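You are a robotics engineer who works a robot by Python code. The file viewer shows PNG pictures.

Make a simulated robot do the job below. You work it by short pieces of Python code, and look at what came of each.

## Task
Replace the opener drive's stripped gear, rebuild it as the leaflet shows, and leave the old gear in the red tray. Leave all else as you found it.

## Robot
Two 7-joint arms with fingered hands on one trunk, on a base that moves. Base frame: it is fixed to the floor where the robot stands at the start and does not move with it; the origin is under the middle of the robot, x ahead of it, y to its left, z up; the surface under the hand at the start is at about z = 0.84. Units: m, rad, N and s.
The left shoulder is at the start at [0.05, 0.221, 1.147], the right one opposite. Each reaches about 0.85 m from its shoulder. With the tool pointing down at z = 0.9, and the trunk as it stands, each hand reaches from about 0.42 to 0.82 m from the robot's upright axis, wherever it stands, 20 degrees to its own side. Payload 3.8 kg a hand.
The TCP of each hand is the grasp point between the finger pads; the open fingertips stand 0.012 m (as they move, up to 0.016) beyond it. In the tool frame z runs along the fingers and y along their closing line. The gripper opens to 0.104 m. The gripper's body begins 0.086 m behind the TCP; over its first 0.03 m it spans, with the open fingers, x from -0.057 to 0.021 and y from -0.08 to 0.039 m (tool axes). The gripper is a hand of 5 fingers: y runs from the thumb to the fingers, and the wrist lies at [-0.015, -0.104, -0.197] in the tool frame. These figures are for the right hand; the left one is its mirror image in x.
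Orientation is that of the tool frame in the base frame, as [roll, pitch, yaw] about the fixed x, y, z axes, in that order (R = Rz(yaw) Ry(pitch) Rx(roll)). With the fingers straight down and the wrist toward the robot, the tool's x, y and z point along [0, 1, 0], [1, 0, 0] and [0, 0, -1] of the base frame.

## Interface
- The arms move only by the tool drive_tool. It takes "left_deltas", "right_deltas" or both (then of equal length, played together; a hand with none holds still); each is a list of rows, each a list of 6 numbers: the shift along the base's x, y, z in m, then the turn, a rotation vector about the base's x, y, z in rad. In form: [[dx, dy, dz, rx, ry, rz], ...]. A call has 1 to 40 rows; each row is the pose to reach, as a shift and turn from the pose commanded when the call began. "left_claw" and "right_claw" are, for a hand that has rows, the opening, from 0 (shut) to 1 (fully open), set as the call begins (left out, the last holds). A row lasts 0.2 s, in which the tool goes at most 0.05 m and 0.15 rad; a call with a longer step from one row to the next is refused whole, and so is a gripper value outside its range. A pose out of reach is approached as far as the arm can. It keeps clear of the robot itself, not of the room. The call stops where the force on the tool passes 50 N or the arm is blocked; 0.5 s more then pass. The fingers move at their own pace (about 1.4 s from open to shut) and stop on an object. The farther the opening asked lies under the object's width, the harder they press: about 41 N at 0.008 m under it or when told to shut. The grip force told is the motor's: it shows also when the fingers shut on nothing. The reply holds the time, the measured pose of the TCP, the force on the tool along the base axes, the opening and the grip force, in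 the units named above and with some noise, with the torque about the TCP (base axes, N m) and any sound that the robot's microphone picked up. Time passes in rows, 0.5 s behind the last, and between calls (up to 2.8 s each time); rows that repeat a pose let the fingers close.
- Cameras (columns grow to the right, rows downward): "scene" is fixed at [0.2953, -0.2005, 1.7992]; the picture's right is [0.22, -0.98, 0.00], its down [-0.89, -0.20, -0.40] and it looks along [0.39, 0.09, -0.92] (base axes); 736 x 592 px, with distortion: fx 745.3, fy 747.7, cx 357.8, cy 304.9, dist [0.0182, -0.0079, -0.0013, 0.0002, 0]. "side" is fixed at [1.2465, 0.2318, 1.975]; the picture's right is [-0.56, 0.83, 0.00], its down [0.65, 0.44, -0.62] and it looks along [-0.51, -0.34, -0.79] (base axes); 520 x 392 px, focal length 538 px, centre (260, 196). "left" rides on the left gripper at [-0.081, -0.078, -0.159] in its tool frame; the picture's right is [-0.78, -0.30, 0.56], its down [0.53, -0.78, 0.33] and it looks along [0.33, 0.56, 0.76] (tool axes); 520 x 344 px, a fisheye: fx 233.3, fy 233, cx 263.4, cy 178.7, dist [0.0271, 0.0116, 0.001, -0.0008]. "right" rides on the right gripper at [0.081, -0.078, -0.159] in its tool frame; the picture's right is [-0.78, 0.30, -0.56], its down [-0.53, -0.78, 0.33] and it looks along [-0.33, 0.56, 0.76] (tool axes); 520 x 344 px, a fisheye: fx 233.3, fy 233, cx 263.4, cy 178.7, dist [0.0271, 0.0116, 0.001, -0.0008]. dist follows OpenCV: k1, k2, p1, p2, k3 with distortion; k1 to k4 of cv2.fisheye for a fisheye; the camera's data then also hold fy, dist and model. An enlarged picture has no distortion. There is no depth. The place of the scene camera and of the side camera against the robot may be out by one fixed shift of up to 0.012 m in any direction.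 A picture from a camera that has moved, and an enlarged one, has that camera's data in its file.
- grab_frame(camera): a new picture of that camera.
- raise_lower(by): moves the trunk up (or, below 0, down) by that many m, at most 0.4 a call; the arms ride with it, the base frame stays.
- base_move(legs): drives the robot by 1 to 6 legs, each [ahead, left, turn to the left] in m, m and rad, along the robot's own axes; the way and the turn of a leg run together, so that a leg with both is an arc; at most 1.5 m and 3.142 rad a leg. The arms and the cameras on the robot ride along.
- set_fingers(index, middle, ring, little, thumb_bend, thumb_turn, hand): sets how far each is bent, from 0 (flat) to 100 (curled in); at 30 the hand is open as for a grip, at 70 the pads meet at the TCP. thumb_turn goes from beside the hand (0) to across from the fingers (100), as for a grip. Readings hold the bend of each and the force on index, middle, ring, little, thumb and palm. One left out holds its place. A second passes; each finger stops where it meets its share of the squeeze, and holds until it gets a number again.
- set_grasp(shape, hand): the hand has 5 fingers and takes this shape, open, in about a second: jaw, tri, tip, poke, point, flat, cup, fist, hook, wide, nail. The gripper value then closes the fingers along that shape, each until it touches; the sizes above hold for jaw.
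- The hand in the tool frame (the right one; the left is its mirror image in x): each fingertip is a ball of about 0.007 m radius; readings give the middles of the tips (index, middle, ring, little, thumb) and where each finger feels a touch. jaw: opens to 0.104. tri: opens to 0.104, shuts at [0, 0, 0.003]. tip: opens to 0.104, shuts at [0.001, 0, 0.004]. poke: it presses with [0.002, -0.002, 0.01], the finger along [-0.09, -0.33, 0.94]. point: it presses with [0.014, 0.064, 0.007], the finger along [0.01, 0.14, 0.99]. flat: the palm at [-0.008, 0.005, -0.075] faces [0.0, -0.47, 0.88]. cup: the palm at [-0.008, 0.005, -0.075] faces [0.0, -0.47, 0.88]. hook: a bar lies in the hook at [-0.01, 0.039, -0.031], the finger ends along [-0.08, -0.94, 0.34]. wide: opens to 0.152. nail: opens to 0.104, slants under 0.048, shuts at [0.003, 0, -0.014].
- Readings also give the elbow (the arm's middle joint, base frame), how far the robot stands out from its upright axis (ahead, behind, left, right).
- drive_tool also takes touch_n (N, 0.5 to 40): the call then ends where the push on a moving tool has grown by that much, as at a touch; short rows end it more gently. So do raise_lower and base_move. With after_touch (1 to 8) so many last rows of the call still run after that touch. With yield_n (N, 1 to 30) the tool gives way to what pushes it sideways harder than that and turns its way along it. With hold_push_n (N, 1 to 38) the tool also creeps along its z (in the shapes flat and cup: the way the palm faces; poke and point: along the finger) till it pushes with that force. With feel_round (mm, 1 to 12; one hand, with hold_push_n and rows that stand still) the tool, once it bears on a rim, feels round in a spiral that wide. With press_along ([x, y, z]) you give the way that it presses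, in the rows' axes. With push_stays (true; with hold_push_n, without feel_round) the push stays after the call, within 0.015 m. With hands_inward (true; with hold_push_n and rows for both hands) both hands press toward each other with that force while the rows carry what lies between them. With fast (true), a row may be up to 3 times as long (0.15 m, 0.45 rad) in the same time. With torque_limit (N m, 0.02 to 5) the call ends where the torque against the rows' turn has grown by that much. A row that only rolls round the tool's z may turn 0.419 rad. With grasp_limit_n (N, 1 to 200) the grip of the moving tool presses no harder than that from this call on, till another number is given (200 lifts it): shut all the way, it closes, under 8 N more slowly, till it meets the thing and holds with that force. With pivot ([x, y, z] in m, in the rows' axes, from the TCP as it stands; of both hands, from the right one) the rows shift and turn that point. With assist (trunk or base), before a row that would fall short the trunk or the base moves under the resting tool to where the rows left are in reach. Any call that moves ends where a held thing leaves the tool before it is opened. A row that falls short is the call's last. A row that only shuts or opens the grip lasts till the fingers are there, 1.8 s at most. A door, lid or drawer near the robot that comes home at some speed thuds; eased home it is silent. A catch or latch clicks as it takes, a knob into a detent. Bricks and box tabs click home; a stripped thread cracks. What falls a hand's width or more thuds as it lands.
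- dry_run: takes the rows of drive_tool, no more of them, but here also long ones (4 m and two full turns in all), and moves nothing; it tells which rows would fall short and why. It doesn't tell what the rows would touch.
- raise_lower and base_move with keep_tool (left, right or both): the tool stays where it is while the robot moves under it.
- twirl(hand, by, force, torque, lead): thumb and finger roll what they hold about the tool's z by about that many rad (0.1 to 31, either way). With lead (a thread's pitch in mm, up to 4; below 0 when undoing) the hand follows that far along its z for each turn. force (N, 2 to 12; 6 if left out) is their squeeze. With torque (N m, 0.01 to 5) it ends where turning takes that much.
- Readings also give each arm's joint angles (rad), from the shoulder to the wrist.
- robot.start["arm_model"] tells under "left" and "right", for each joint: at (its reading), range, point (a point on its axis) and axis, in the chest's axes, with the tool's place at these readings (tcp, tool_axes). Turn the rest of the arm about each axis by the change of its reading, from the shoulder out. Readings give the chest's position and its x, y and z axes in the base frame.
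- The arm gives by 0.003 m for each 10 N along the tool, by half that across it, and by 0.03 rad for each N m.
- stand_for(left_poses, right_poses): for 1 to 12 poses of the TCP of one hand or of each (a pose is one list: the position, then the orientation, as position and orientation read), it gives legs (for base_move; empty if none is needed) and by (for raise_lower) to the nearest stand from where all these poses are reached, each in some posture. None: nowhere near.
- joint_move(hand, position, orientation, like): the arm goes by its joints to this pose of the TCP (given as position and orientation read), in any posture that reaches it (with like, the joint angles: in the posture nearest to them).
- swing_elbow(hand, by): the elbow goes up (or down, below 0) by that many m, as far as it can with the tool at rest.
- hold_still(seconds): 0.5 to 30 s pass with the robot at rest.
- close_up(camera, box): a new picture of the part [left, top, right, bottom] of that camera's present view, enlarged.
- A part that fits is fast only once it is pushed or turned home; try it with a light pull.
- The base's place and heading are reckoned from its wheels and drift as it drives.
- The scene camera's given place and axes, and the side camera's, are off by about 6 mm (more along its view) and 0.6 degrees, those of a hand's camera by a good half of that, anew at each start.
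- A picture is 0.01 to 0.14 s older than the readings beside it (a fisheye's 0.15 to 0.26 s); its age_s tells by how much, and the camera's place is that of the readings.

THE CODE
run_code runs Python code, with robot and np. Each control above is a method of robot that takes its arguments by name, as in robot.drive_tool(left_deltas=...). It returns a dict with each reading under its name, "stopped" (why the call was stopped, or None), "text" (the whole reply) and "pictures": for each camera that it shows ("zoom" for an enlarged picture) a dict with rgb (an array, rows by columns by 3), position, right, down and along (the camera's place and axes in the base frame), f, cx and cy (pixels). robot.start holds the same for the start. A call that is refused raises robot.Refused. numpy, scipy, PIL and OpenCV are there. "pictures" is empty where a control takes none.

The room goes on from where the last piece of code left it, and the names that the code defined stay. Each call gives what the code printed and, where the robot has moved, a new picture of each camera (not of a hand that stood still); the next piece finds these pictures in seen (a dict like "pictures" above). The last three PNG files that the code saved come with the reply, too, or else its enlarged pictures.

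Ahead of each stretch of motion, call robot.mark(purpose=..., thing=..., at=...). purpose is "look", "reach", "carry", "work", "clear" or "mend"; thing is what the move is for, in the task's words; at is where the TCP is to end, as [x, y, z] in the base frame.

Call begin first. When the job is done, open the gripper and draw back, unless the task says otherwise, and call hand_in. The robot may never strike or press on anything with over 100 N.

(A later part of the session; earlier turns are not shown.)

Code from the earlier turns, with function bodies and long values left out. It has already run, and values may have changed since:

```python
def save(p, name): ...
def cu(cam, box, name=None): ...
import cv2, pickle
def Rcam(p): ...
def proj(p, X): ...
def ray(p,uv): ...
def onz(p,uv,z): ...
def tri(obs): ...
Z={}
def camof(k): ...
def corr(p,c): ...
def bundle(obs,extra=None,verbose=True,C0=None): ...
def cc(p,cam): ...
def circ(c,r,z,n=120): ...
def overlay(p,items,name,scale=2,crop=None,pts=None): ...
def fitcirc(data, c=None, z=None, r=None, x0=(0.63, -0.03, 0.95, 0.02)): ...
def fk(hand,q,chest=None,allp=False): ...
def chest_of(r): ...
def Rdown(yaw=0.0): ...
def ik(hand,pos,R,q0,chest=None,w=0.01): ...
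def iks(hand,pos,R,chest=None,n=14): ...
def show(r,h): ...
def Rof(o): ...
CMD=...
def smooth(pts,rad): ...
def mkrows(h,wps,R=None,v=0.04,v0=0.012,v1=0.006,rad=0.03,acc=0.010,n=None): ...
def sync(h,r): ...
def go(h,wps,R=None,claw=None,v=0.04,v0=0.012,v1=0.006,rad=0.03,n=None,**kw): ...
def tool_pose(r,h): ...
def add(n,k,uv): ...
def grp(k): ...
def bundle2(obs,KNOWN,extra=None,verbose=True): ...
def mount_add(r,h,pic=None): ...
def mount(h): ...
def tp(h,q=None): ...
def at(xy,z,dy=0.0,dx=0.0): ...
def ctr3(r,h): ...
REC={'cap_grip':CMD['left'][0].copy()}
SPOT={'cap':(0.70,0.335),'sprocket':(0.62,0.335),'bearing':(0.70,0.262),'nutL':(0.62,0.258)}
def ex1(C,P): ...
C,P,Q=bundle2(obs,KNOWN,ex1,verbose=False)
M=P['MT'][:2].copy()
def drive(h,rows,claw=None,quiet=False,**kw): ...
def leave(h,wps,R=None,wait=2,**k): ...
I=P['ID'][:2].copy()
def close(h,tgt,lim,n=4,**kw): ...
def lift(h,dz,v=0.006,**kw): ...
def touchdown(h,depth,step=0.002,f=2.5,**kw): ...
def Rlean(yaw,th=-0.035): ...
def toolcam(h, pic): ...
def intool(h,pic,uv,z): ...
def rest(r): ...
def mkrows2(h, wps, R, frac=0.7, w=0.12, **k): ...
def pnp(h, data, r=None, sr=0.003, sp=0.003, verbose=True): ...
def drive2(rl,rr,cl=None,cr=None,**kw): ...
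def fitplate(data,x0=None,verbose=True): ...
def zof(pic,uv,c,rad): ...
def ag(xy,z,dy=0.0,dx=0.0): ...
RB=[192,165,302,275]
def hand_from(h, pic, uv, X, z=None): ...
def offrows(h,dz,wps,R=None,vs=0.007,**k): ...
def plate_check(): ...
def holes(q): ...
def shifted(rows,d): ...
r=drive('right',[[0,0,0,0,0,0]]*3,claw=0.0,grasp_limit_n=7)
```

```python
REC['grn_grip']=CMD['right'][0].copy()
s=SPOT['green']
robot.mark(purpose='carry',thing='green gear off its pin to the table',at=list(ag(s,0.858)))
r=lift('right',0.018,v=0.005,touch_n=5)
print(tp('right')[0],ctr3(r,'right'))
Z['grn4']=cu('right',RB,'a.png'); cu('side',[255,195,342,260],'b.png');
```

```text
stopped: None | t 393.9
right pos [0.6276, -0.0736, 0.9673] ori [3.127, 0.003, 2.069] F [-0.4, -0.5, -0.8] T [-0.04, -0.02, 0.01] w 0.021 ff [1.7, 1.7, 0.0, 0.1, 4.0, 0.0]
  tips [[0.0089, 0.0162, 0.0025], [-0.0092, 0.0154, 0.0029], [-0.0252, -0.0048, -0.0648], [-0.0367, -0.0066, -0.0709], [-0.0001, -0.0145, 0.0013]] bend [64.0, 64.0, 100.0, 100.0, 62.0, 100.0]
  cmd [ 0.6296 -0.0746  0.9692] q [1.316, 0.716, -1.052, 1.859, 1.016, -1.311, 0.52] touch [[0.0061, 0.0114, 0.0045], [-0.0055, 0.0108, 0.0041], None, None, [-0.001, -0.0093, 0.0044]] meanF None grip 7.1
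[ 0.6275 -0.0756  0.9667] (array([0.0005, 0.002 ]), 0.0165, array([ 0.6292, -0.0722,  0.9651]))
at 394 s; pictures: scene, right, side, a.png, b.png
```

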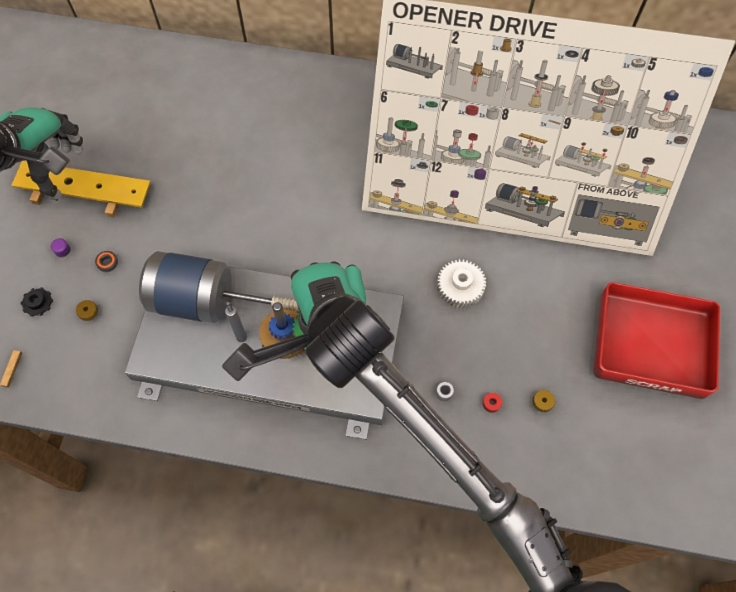

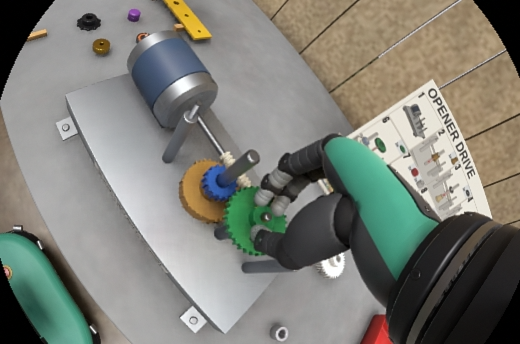

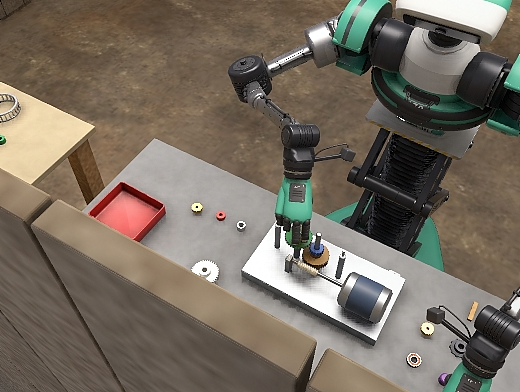

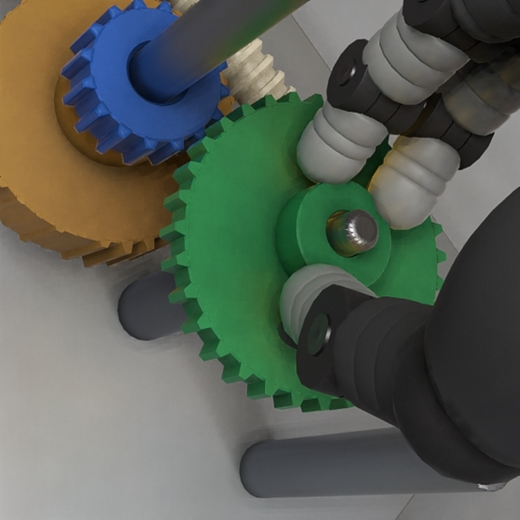

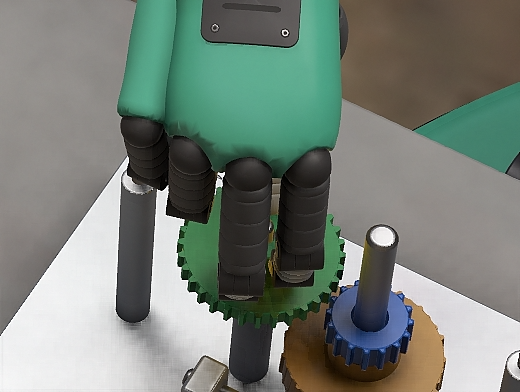

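```python
def shift_px(p,q,box,ch=None):
    f=lambda x: cv2.GaussianBlur(np.asarray(x['rgb']).astype(np.float32)[box[1]:box[3],box[0]:box[2]].mean(2) if ch is None else ch(np.asarray(x['rgb']).astype(np.float32)[box[1]:box[3],box[0]:box[2]]),(0,0),1.0)
    W=np.eye(2,3,dtype=np.float32)
    try:
        cc_,W=cv2.findTransformECC(f(p),f(q),W,cv2.MOTION_TRANSLATION,(cv2.TERM_CRITERIA_EPS|cv2.TERM_CRITERIA_COUNT,200,1e-6))
        return np.round(W[:,2],2),round(cc_,3)
    except Exception as e: return None
gch=lambda a:(a[...,1]-a[...,0])
r=drive('right',[[0,0,z,0,0,0] for z in (0.003,0.006,0.009,0.011,0.011)],touch_n=5)
Z['grn5']=cu('right',RB,'a.png')
for a,b in (('grn3','grn4'),('grn4','grn5')):
    print(a,b,shift_px(Z[a],Z[b],(265,190,325,262)),shift_px(Z[a],Z[b],(170,330,290,420),gch))
tc=toolcam('right',Z['grn5']); X=np.array([0,0,0.005]); print(proj(tc,[X+[0.001,0,0],X+[0,0.001,0],X+[0,0,0.001]])-proj(tc,X))
```

```text
stopped: None | t 395.2
right pos [0.628, -0.075, 0.9792] ori [3.127, 0.003, 2.069] F [-0.2, -0.3, -0.9] T [-0.01, 0.02, -0.01] w 0.0187 ff [2.2, 2.1, 0.1, 0.0, 4.0, 0.0]
  tips [[0.0079, 0.0146, 0.0026], [-0.008, 0.0149, 0.004], [-0.0246, -0.0037, -0.0651], [-0.0367, -0.0066, -0.0709], [0.0, -0.0149, 0.0015]] bend [65.0, 64.0, 100.0, 100.0, 63.0, 100.0]
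  cmd [ 0.6296 -0.0746  0.9802] q [1.335, 0.709, -1.04, 1.854, 1.031, -1.333, 0.515] touch [[0.0057, 0.0097, 0.0057], [-0.0046, 0.011, 0.0051], None, None, [-0.0003, -0.0091, 0.0051]] meanF None grip 6.6
grn3 grn4 (array([-3.19,  2.51], dtype=float32), 0.973) (array([-0.91,  3.02], dtype=float32), 0.997)
grn4 grn5 (array([-3.84,  3.47], dtype=float32), 0.978) (array([-1.1 ,  6.54], dtype=float32), 0.994)
[[-4.0439 -2.4572]
 [ 1.5382 -4.5284]
 [-2.8487  1.0136]]
at 395 s; pictures: scene, right, side, a.png
```

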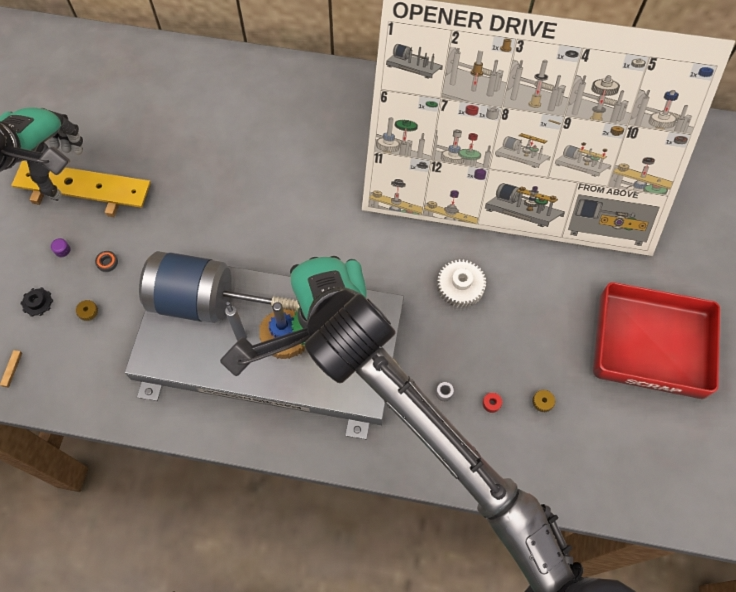

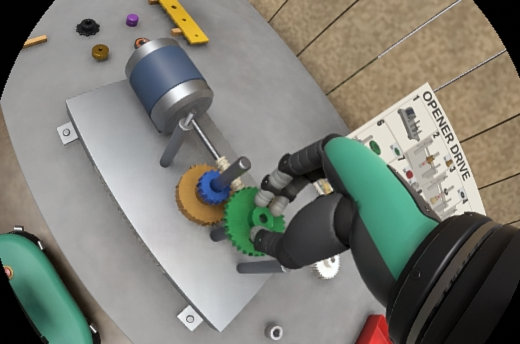

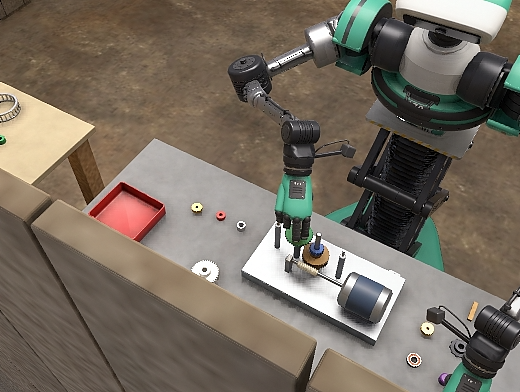

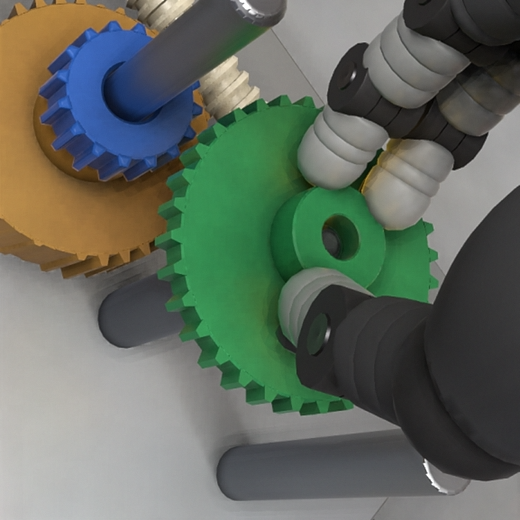

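```python
robot.mark(purpose='mend',thing='set the green gear back and take it by its rim',at=list(ag(I,0.939)))
r=drive('right',[[0,0,-z,0,0,0] for z in (0.005,0.010,0.015,0.019,0.022,0.024,0.026,0.028)],touch_n=2.5)
Z['grn6']=cu('right',RB,'a.png')
```

```text
stopped: stopped in row 5 (right hand): the held thing left the tool; the commanded pose is now the measured one | t 396.6
right pos [0.6279, -0.0751, 0.9653] ori [3.127, 0.003, 2.069] F [-1.8, -0.5, -0.2] T [0.0, -0.01, 0.0] w 0.0143 ff [0.0, 0.0, 0.0, 0.0, 1.6, 0.0]
  tips [[0.0074, 0.0104, 0.0016], [-0.0091, 0.0101, 0.0019], [-0.0246, -0.0037, -0.0651], [-0.0367, -0.0066, -0.0709], [0.0003, -0.0093, 0.0007]] bend [70.0, 69.0, 100.0, 100.0, 65.0, 100.0]
  cmd [ 0.6296 -0.0746  0.9653] q [1.307, 0.716, -1.051, 1.859, 1.009, -1.309, 0.518] touch [None, None, None, None, [0.0, -0.002, 0.0015]] meanF None grip 7.3
at 397 s; pictures: scene, right, side, a.png
```

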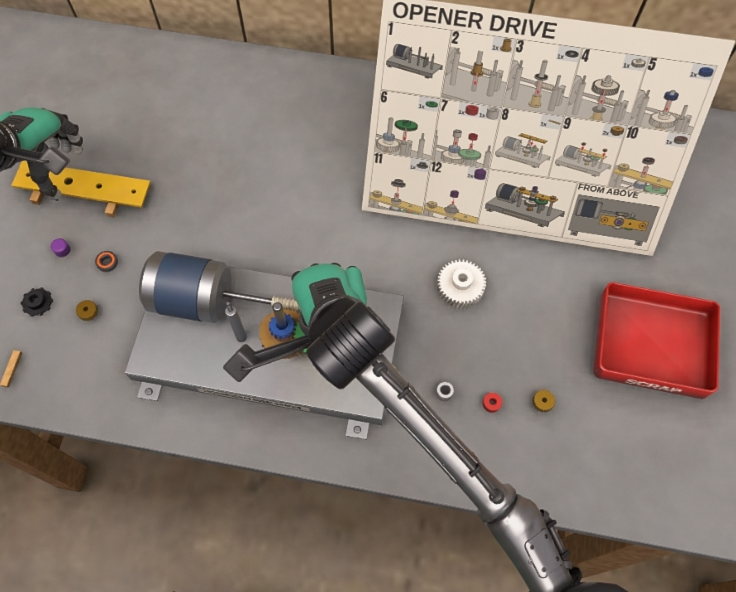

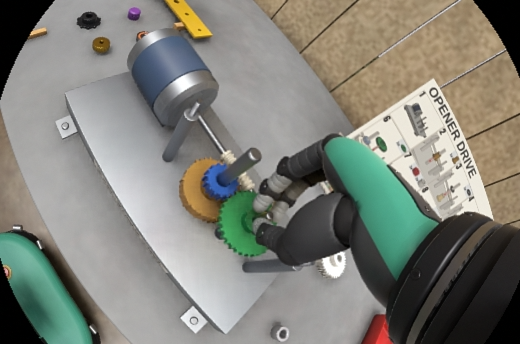

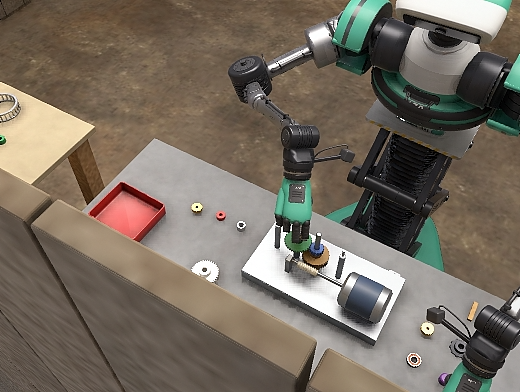

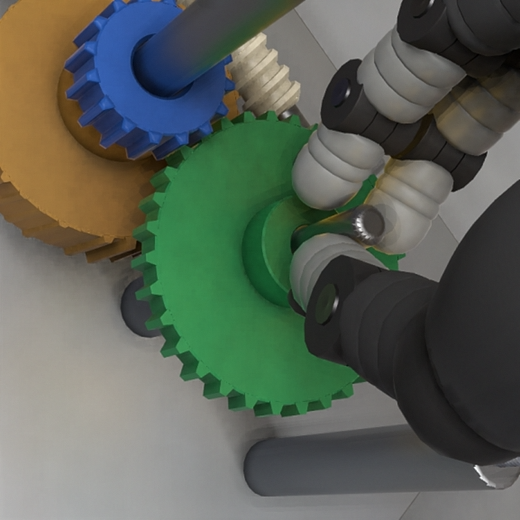

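```python
print(tri([(cc(Z['sc18'],'scene'),(524,150)),(cc(Z['sd9'],'side'),(146,298))]))
CMD['right'][0]=np.array([0.6281,-0.0748,0.9653])
tgt=ag(I,0.9395,-0.0003); dd=tgt-CMD['right'][0]
rows=[[0,0,0,0,0,0]]*2+[[float(x) for x in dd*f]+[0,0,0] for f in (0.1,0.3,0.55,0.78,0.93,1,1)]
r=drive('right',rows,claw=0.078)
print(tp('right')[0])
Z['grn7']=cu('right',RB,'a.png'); Z['grn7b']=cu('right',[150,80,330,330],'b.png'); cu('side',[255,195,342,280],'c.png');
```

```text
(array([ 0.6727, -0.072 ,  0.9228]), [0.7, 0.7])
stopped: None | t 399.6
right pos [0.6297, -0.0766, 0.9386] ori [3.127, 0.003, 2.069] F [0.5, -0.3, 0.0] T [-0.03, 0.01, 0.02] w 0.0784 ff [0.1, 0.0, 0.0, 0.0, 0.0, 0.1]
  tips [[0.0096, 0.0458, 0.0045], [-0.0091, 0.0464, 0.0041], [-0.0248, -0.0071, -0.0549], [-0.0367, -0.0084, -0.0624], [0.0, -0.0471, 0.0026]] bend [40.0, 40.0, 95.0, 96.0, 40.0, 99.0]
  cmd [ 0.6294 -0.075   0.9395] q [1.262, 0.721, -1.068, 1.854, 0.97, -1.26, 0.515] touch None meanF None grip 0.0
[ 0.6302 -0.076   0.9383]
at 400 s; pictures: scene, right, side, a.png, b.png, c.png
```

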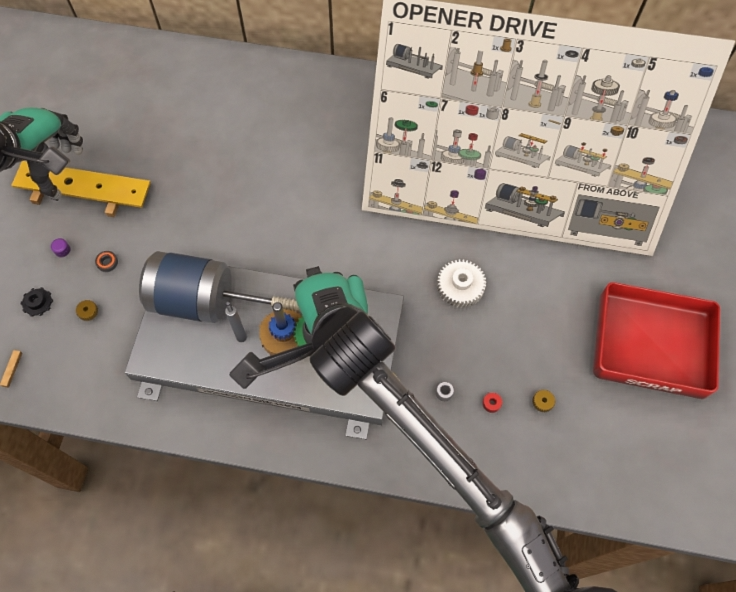

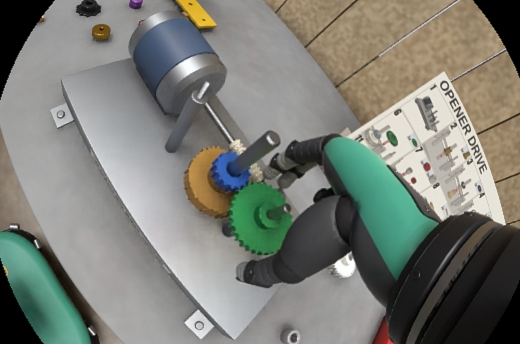

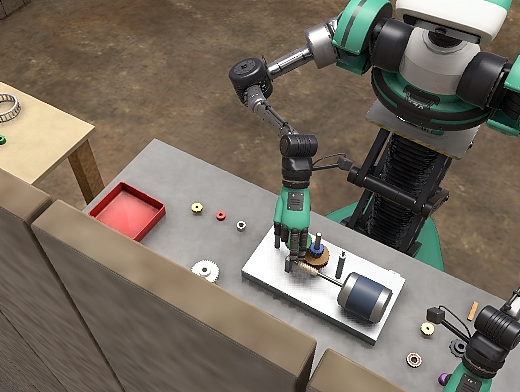

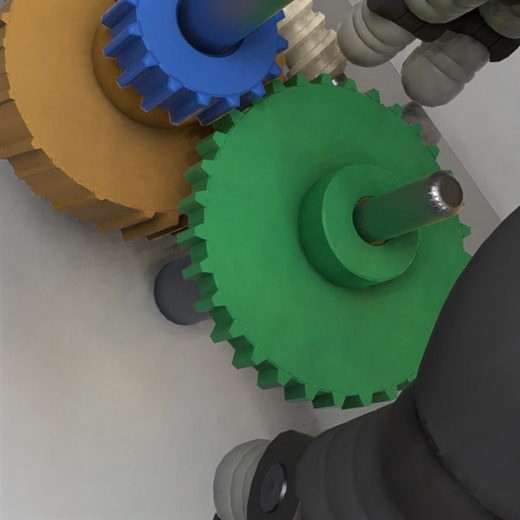

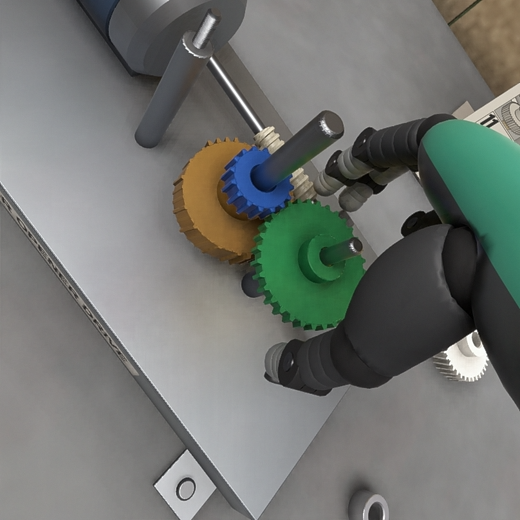

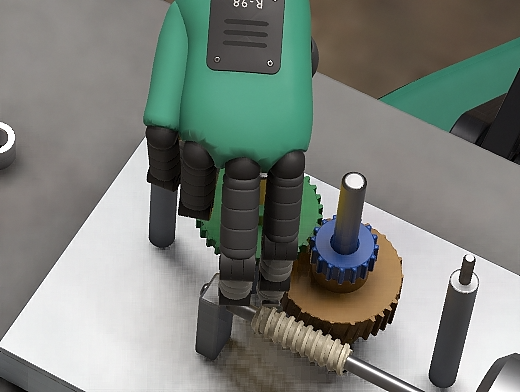

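```python
d=[(Z['grn7b'],P[n],uv) for n,uv in dict(NL=(212,15),MT=(333,123),FR=(187,488),FRa=(155,485),BNR=(258,518)).items()]+[(Z['grn7'],P['ID'],(449,192))]
pp,RR=pnp('right',d)
robot.mark(purpose='reach',thing='green gear, by its rim',at=list(ag(I,0.939)))
r=drive('right',[[0,0.0005,0,0,0,0]]*4,claw=0.0,grasp_limit_n=8)
print(tp('right')[0],ctr3(r,'right'))
Z['grn8']=cu('right',RB,'a.png')
```

```text
pnp pos [ 0.6288 -0.0758  0.94  ] d [-0.0006 -0.0008  0.0005 -0.0033  0.0041 -0.005 ] res [ 3.8 -1.2 -0.2  0.3  1.7  0.9  0.6 -0.  -0.2  2.2 -2.3 -0.6]
stopped: None | t 401.8
right pos [0.6296, -0.0749, 0.9373] ori [3.127, 0.003, 2.069] F [0.3, 1.1, 0.6] T [-0.02, 0.01, 0.01] w 0.0523 ff [3.4, 4.1, 0.0, 0.0, 7.0, 0.0]
  tips [[0.0089, 0.0333, 0.0031], [-0.0095, 0.0327, 0.004], [-0.0252, -0.0069, -0.0606], [-0.0357, -0.0075, -0.0668], [0.0003, -0.0349, 0.0031]] bend [50.0, 50.0, 99.0, 100.0, 50.0, 100.0]
  cmd [ 0.6294 -0.0745  0.9395] q [1.26, 0.719, -1.07, 1.852, 0.969, -1.26, 0.517] touch [[0.0067, 0.0287, 0.0048], [-0.0086, 0.027, 0.0046], None, None, [-0.0002, -0.0291, 0.0027]] meanF [0.43, 0.13, -0.03] grip 8.2
[ 0.6311 -0.0749  0.9379] (array([ 0.0008, -0.0003]), 0.0346, array([ 0.629 , -0.0743,  0.9339]))
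at 402 s; pictures: scene, right, side, a.png
```

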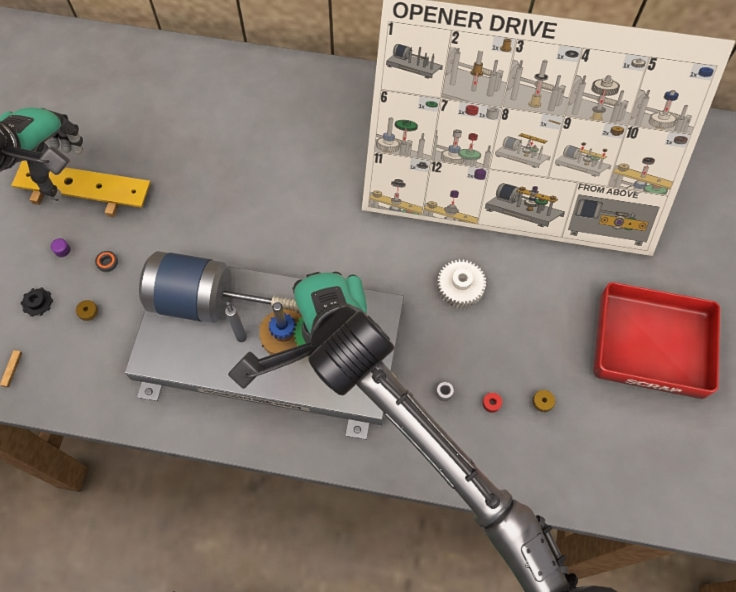

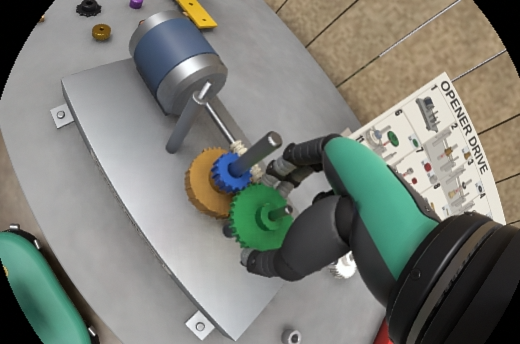

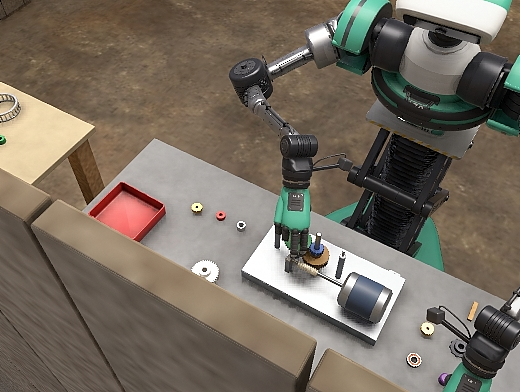

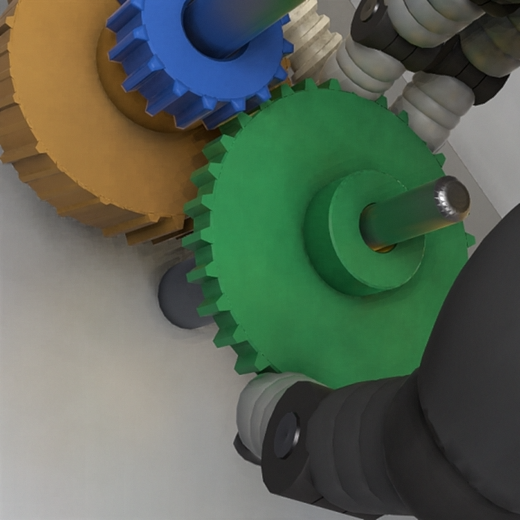

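```python
REC['grn_grip']=np.array([0.6294,-0.0748,0.938])
a=cc(Z['sc16'],'scene'); NUTR=onz(a,(390,359),0.8548); print('nutR',NUTR)
robot.mark(purpose='carry',thing='green gear off its pin, to rest on the parked nut',at=list(ag(NUTR,0.861)))
r=lift('right',0.027,v=0.006,touch_n=5)
Z['grn9']=cu('right',RB,'a.png')
print(shift_px(Z['grn8'],Z['grn9'],(295,175,345,290)),shift_px(Z['grn8'],Z['grn9'],(190,290,290,370),gch))
```

```text
nutR [ 0.6358 -0.3701  0.8548]
stopped: None | t 403.4
right pos [0.6299, -0.0754, 0.9644] ori [3.125, 0.003, 2.069] F [0.4, 0.0, 0.7] T [0.0, 0.0, -0.01] w 0.0518 ff [3.4, 4.1, 0.1, 0.1, 7.7, 0.0]
  tips [[0.0089, 0.0333, 0.0031], [-0.0095, 0.0327, 0.004], [-0.0255, -0.0048, -0.0651], [-0.0366, -0.0063, -0.0698], [0.0003, -0.0349, 0.0031]] bend [50.0, 50.0, 100.0, 100.0, 50.0, 100.0]
  cmd [ 0.6294 -0.0745  0.9665] q [1.304, 0.705, -1.04, 1.85, 1.005, -1.314, 0.511] touch [[0.0073, 0.0282, 0.0041], [-0.0084, 0.0283, 0.0042], None, None, [0.0003, -0.0286, 0.0026]] meanF None grip 8.3
(array([2.27, 1.35], dtype=float32), 0.963) (array([2.99, 1.78], dtype=float32), 0.998)
at 403 s; pictures: scene, right, side, a.png
```

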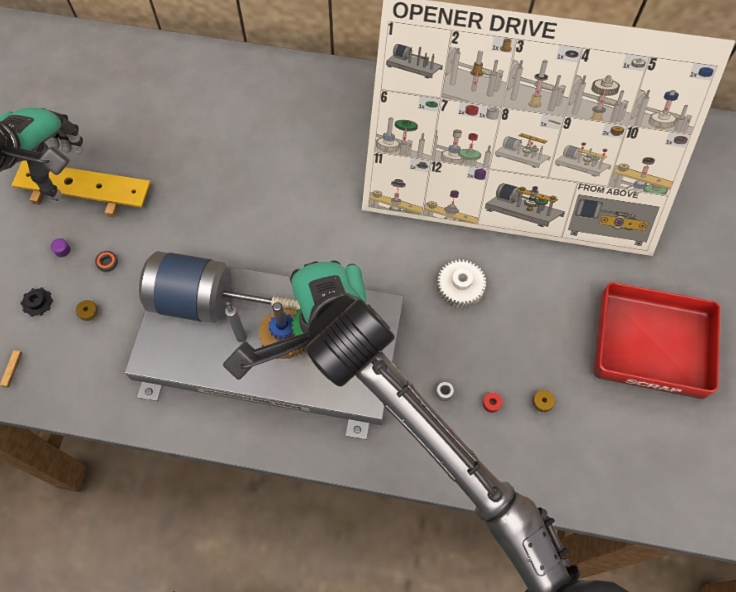

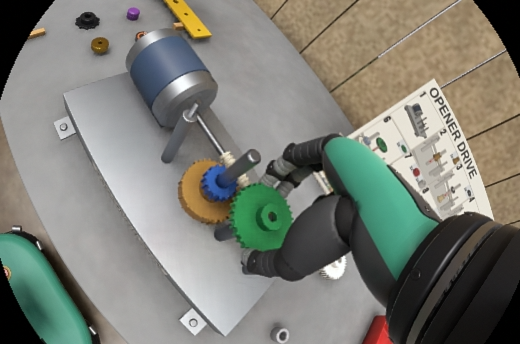

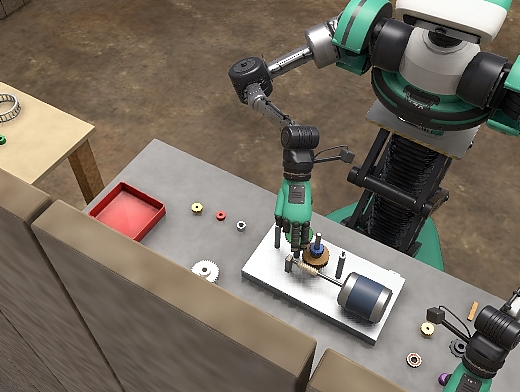

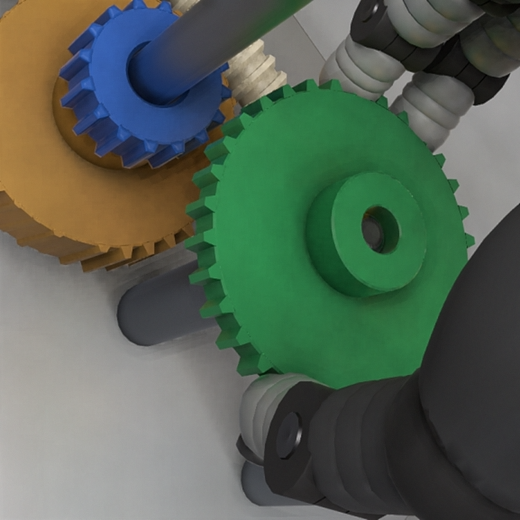

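```python
CMD['right'][0][2]=0.965
s=NUTR[:2]
rows=offrows('right',0.012,[CMD['right'][0]*[1,1,0]+[0,0,1.012],ag((0.632,-0.24),1.008),ag(s,0.95,0.0003),ag(s,0.867,0.0003)],vs=0.007,rad=[0.02,0.06,0.06],v1=0.003)
r=drive('right',rows,quiet=True); print(r['stopped'])
if not r['stopped']:
    r=touchdown('right',0.012,step=0.0015,f=2)
print(tp('right')[0],ctr3(r,'right'))
Z['grn10']=cu('right',RB,'a.png'); Z['sc21']=cu('scene',[240,280,362,378],'b.png'); cu('side',[160,165,247,230],'c.png')
print(shift_px(Z['grn9'],Z['grn10'],(295,175,345,290)))
```

```text
None
stopped: stopped in row 7 (right hand): the force on the tool changed by as much as was asked; the commanded pose now lies on the row's line, as far along as the tool got | t 409.1
right pos [0.6378, -0.3697, 0.8615] ori [3.127, 0.003, 2.069] F [0.2, 0.0, 0.2] T [0.01, 0.0, -0.02] w 0.0522 ff [3.5, 4.4, 0.0, 0.1, 7.7, 0.0]
  tips [[0.0089, 0.0333, 0.0031], [-0.0095, 0.0327, 0.004], [-0.0255, -0.0048, -0.0651], [-0.0366, -0.0063, -0.0698], [0.0011, -0.0344, 0.0022]] bend [50.0, 51.0, 100.0, 100.0, 50.0, 99.0]
  cmd [ 0.636  -0.3699  0.8615] q [0.948, 1.244, -0.885, 1.581, 1.531, -0.885, -0.309] touch [[0.0067, 0.0274, 0.0042], [-0.0075, 0.0287, 0.0034], None, None, [0.0008, -0.0288, 0.0028]] meanF None grip 8.0
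[ 0.6373 -0.3694  0.8612] (array([ 0.0008, -0.0001]), 0.0343, array([ 0.6374, -0.369 ,  0.8584]))
(array([-4.88, -1.21], dtype=float32), 0.973)
at 409 s; pictures: scene, right, side, a.png, b.png, c.png
```

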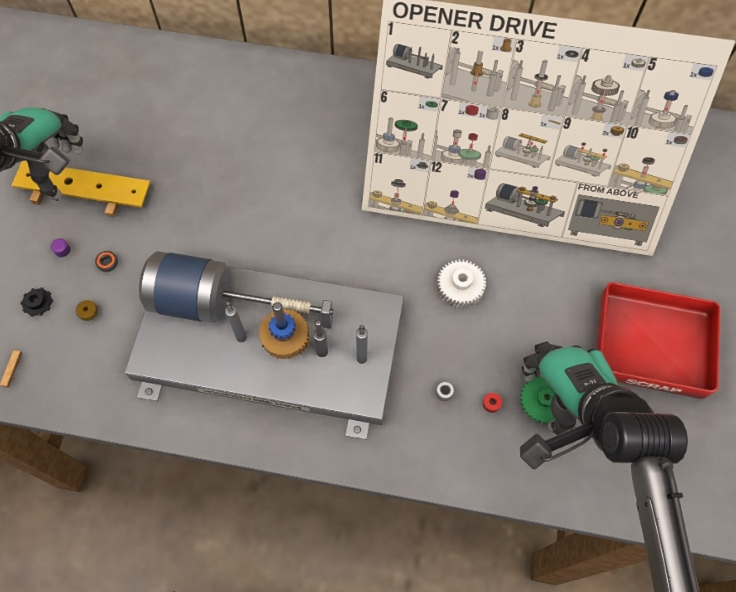

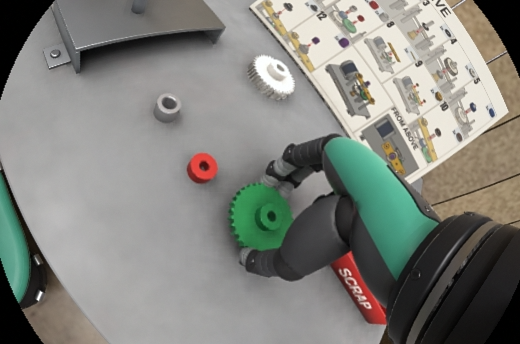

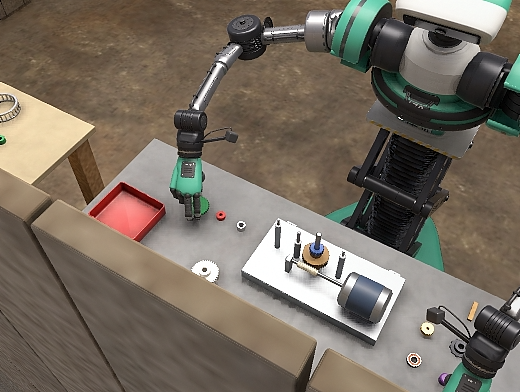

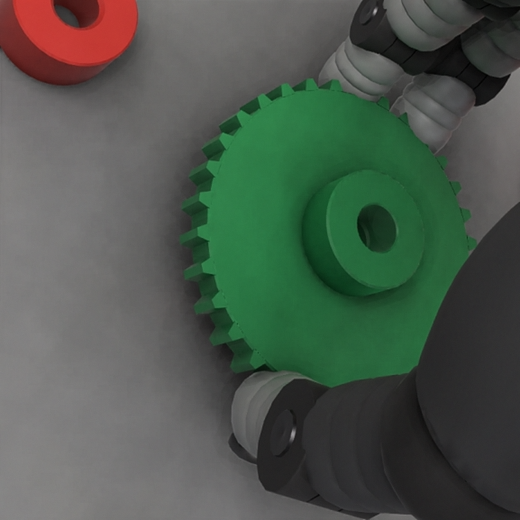

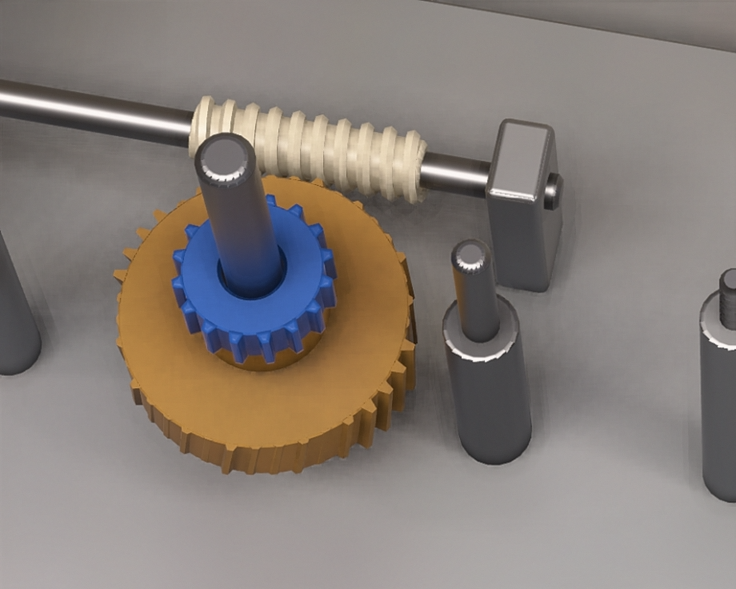

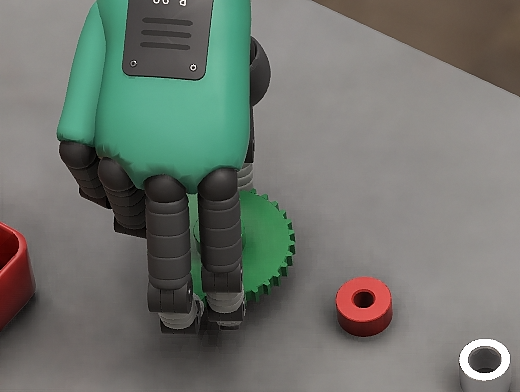

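```python
REC['grn_park']=CMD['right'][0].copy()
robot.mark(purpose='reach',thing='blue pinion',at=list(ag(M,0.9445)))
p=CMD['right'][0]
r=drive('right',leave('right',[p+[0,0,0.045]],v0=0.008,v1=0.02),claw=0.074,quiet=True)
rr=mkrows('right',[ag((0.632,-0.27),1.02),ag(M,1.03,-0.0007),ag(M,0.9475,-0.0007)],rad=[0.08,0.02],v0=0.015,v1=0.003)
r=drive('right',rr,claw=0.045)
print(tp('right')[0])
Z['blu0']=cu('right',RB,'a.png'); cu('side',[270,195,357,280],'b.png'); Z['sc22']=cu('scene',[480,350,602,448],'c.png');
```

```text
stopped: None | t 414.5
right pos [0.628, -0.0288, 0.9464] ori [3.127, 0.003, 2.069] F [-0.4, 0.6, -0.1] T [0.0, 0.02, -0.03] w 0.0456 ff [0.1, 0.1, 0.0, 0.0, 0.1, 0.1]
  tips [[0.0081, 0.0309, 0.0038], [-0.0093, 0.0292, 0.0042], [-0.025, -0.0069, -0.0556], [-0.0368, -0.0078, -0.0607], [0.0008, -0.0316, 0.0027]] bend [52.0, 53.0, 95.0, 96.0, 53.0, 100.0]
  cmd [ 0.627  -0.0282  0.9475] q [1.302, 0.588, -1.1, 1.81, 0.915, -1.314, 0.59] touch None meanF None grip 0.0
[ 0.6279 -0.0278  0.9471]
at 415 s; pictures: scene, right, side, a.png, b.png, c.png
```

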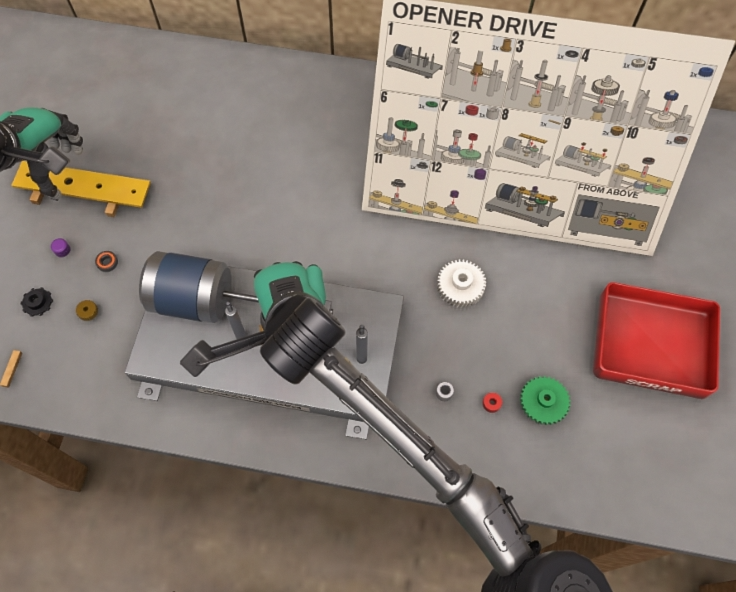

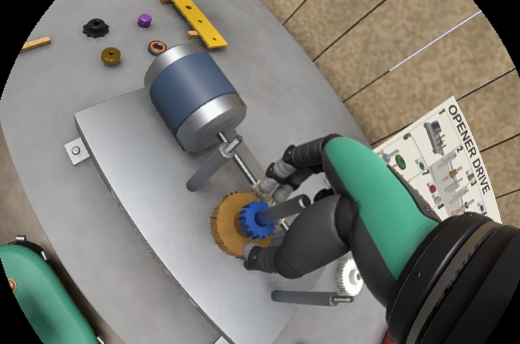

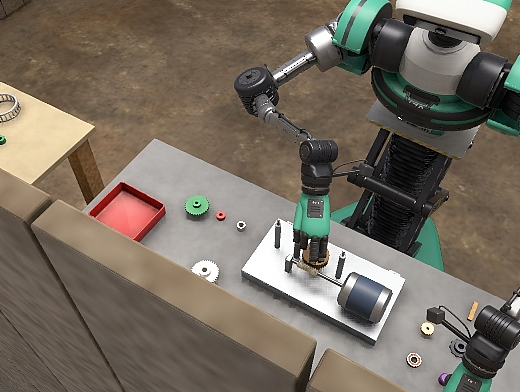

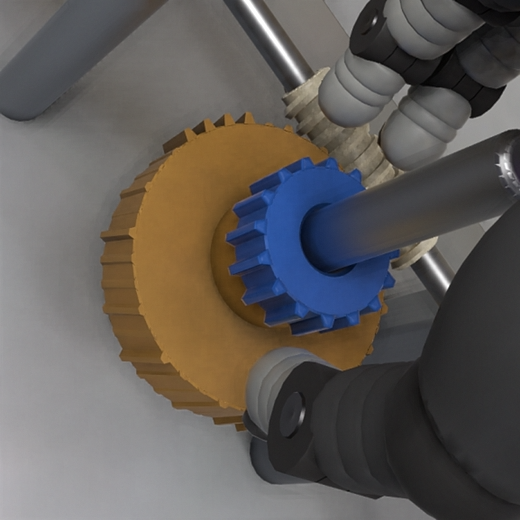

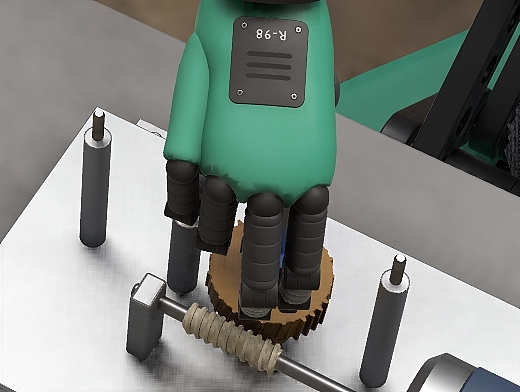

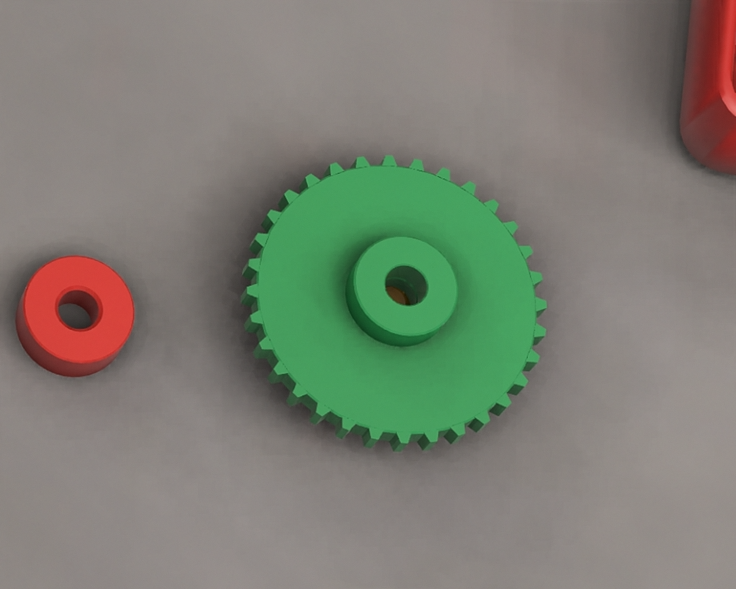

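```python
print(hand_from('right',Z['blu0'],(331,238),[0.6272,-0.028,0.9435],0.9468))
r=close('right',ag(M,0.9448,-0.0009),9)
mount_add(r,'right'); print(tp('right')[0],ctr3(r,'right'))
Z['blu1']=cu('right',RB,'a.png')
```

```text
[ 0.6294 -0.0294  0.9468]
stopped: None | t 416.0
right pos [0.6277, -0.0296, 0.944] ori [3.127, 0.003, 2.069] F [0.7, -0.1, -0.5] T [-0.01, 0.02, 0.01] w 0.0237 ff [3.5, 4.0, 0.1, 0.0, 7.2, 0.0]
  tips [[0.0077, 0.0184, 0.0038], [-0.0092, 0.0174, 0.0039], [-0.0248, -0.007, -0.0567], [-0.0366, -0.0081, -0.0642], [0.0004, -0.0207, 0.0027]] bend [62.0, 62.0, 96.0, 98.0, 61.0, 100.0]
  cmd [ 0.6269 -0.0283  0.9448] q [1.299, 0.59, -1.101, 1.812, 0.911, -1.311, 0.592] touch [[0.0072, 0.0124, 0.0037], [-0.0055, 0.0136, 0.0042], None, None, [-0.0016, -0.0143, 0.0035]] meanF [0.3, -0.04, 0.27] grip 9.2
[ 0.6281 -0.0287  0.9436] (array([ 0.0003, -0.0005]), 0.0202, array([ 0.6272, -0.0295,  0.9405]))
at 416 s; pictures: scene, right, side, a.png
```

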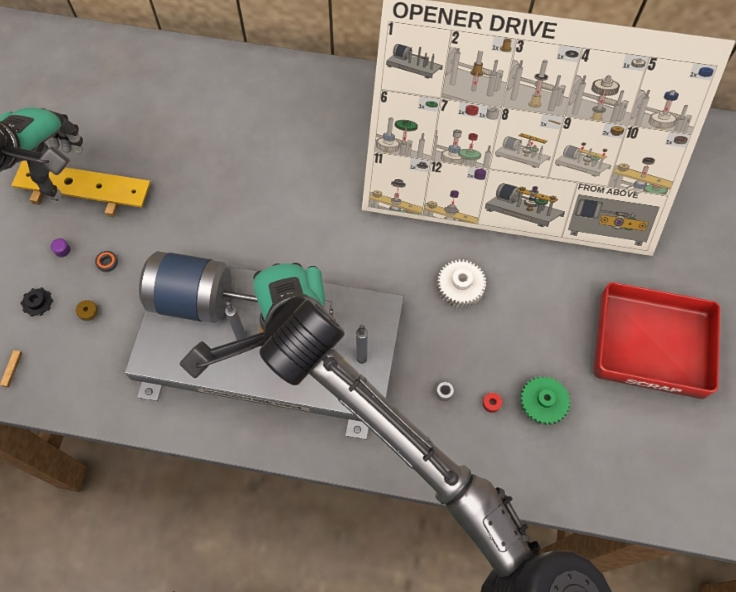

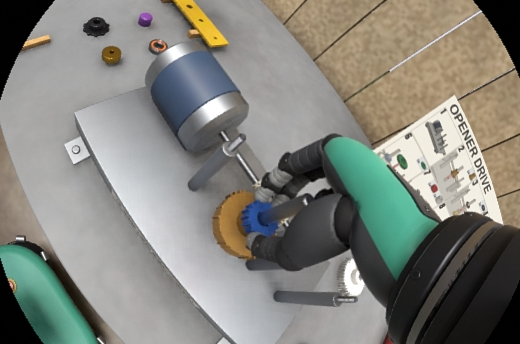

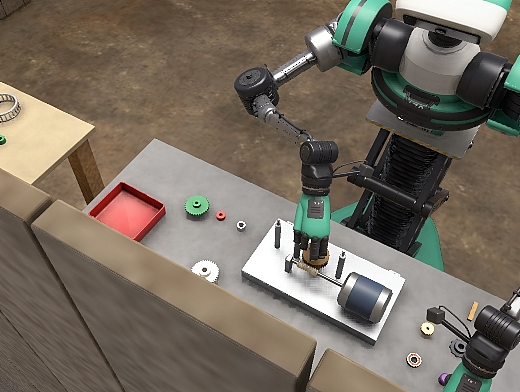

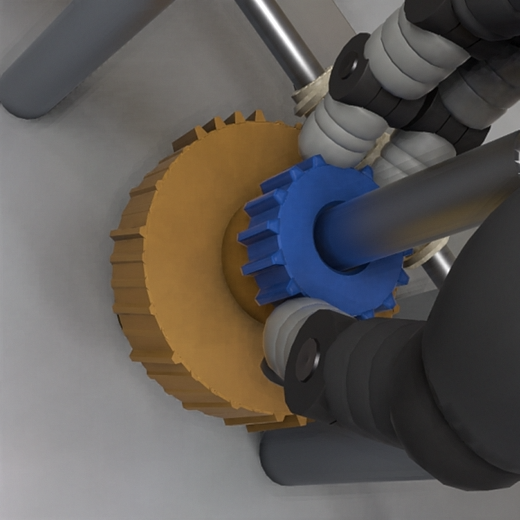

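```python
REC['blu_grip']=np.array([0.6275,-0.0285,0.944]); CMD['right'][0][2]=0.9442
SPOT['blue']=s=(0.695,-0.30)
robot.mark(purpose='carry',thing='blue pinion to the table',at=list(ag(s,0.852)))
rows=offrows('right',0.069,[CMD['right'][0]*[1,1,0]+[0,0,1.028],ag((0.665,-0.20),1.015),ag(s,0.95),ag(s,0.859)],vs=0.009,rad=[0.012,0.05,0.05],v1=0.003)
r=drive('right',rows,quiet=True); print(r['stopped'])
if not r['stopped']:
    r=touchdown('right',0.014)
print(tp('right')[0],ctr3(r,'right'))
Z['blu2']=cu('right',RB,'a.png'); Z['sc23']=cu('scene',[240,280,362,378],'b.png'); Z['sd10']=cu('side',[275,215,362,280],'c.png')
```

```text
None
stopped: stopped in row 6 (right hand): the force on the tool changed by as much as was asked; the commanded pose now lies on the row's line, as far along as the tool got | t 422.7
right pos [0.6945, -0.2987, 0.8521] ori [3.127, 0.003, 2.069] F [-0.1, -0.2, 0.6] T [0.01, 0.01, 0.0] w 0.0218 ff [4.7, 4.4, 0.0, 0.1, 8.8, 0.0]
  tips [[0.0084, 0.0183, 0.004], [-0.0084, 0.0168, 0.0039], [-0.025, -0.0054, -0.0657], [-0.0362, -0.0055, -0.0698], [-0.0001, -0.0194, 0.003]] bend [62.0, 62.0, 100.0, 100.0, 61.0, 100.0]
  cmd [ 0.695  -0.3     0.8521] q [1.054, 0.955, -0.909, 1.422, 1.318, -0.96, -0.199] touch [[0.0072, 0.0121, 0.004], [-0.0054, 0.0133, 0.0044], None, None, [0.0002, -0.0144, 0.0039]] meanF None grip 9.6
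[ 0.6956 -0.2987  0.8528] (array([0.0016, 0.    ]), 0.0195, array([ 0.6938, -0.2973,  0.8485]))
at 423 s; pictures: scene, right, side, a.png, b.png, c.png
```

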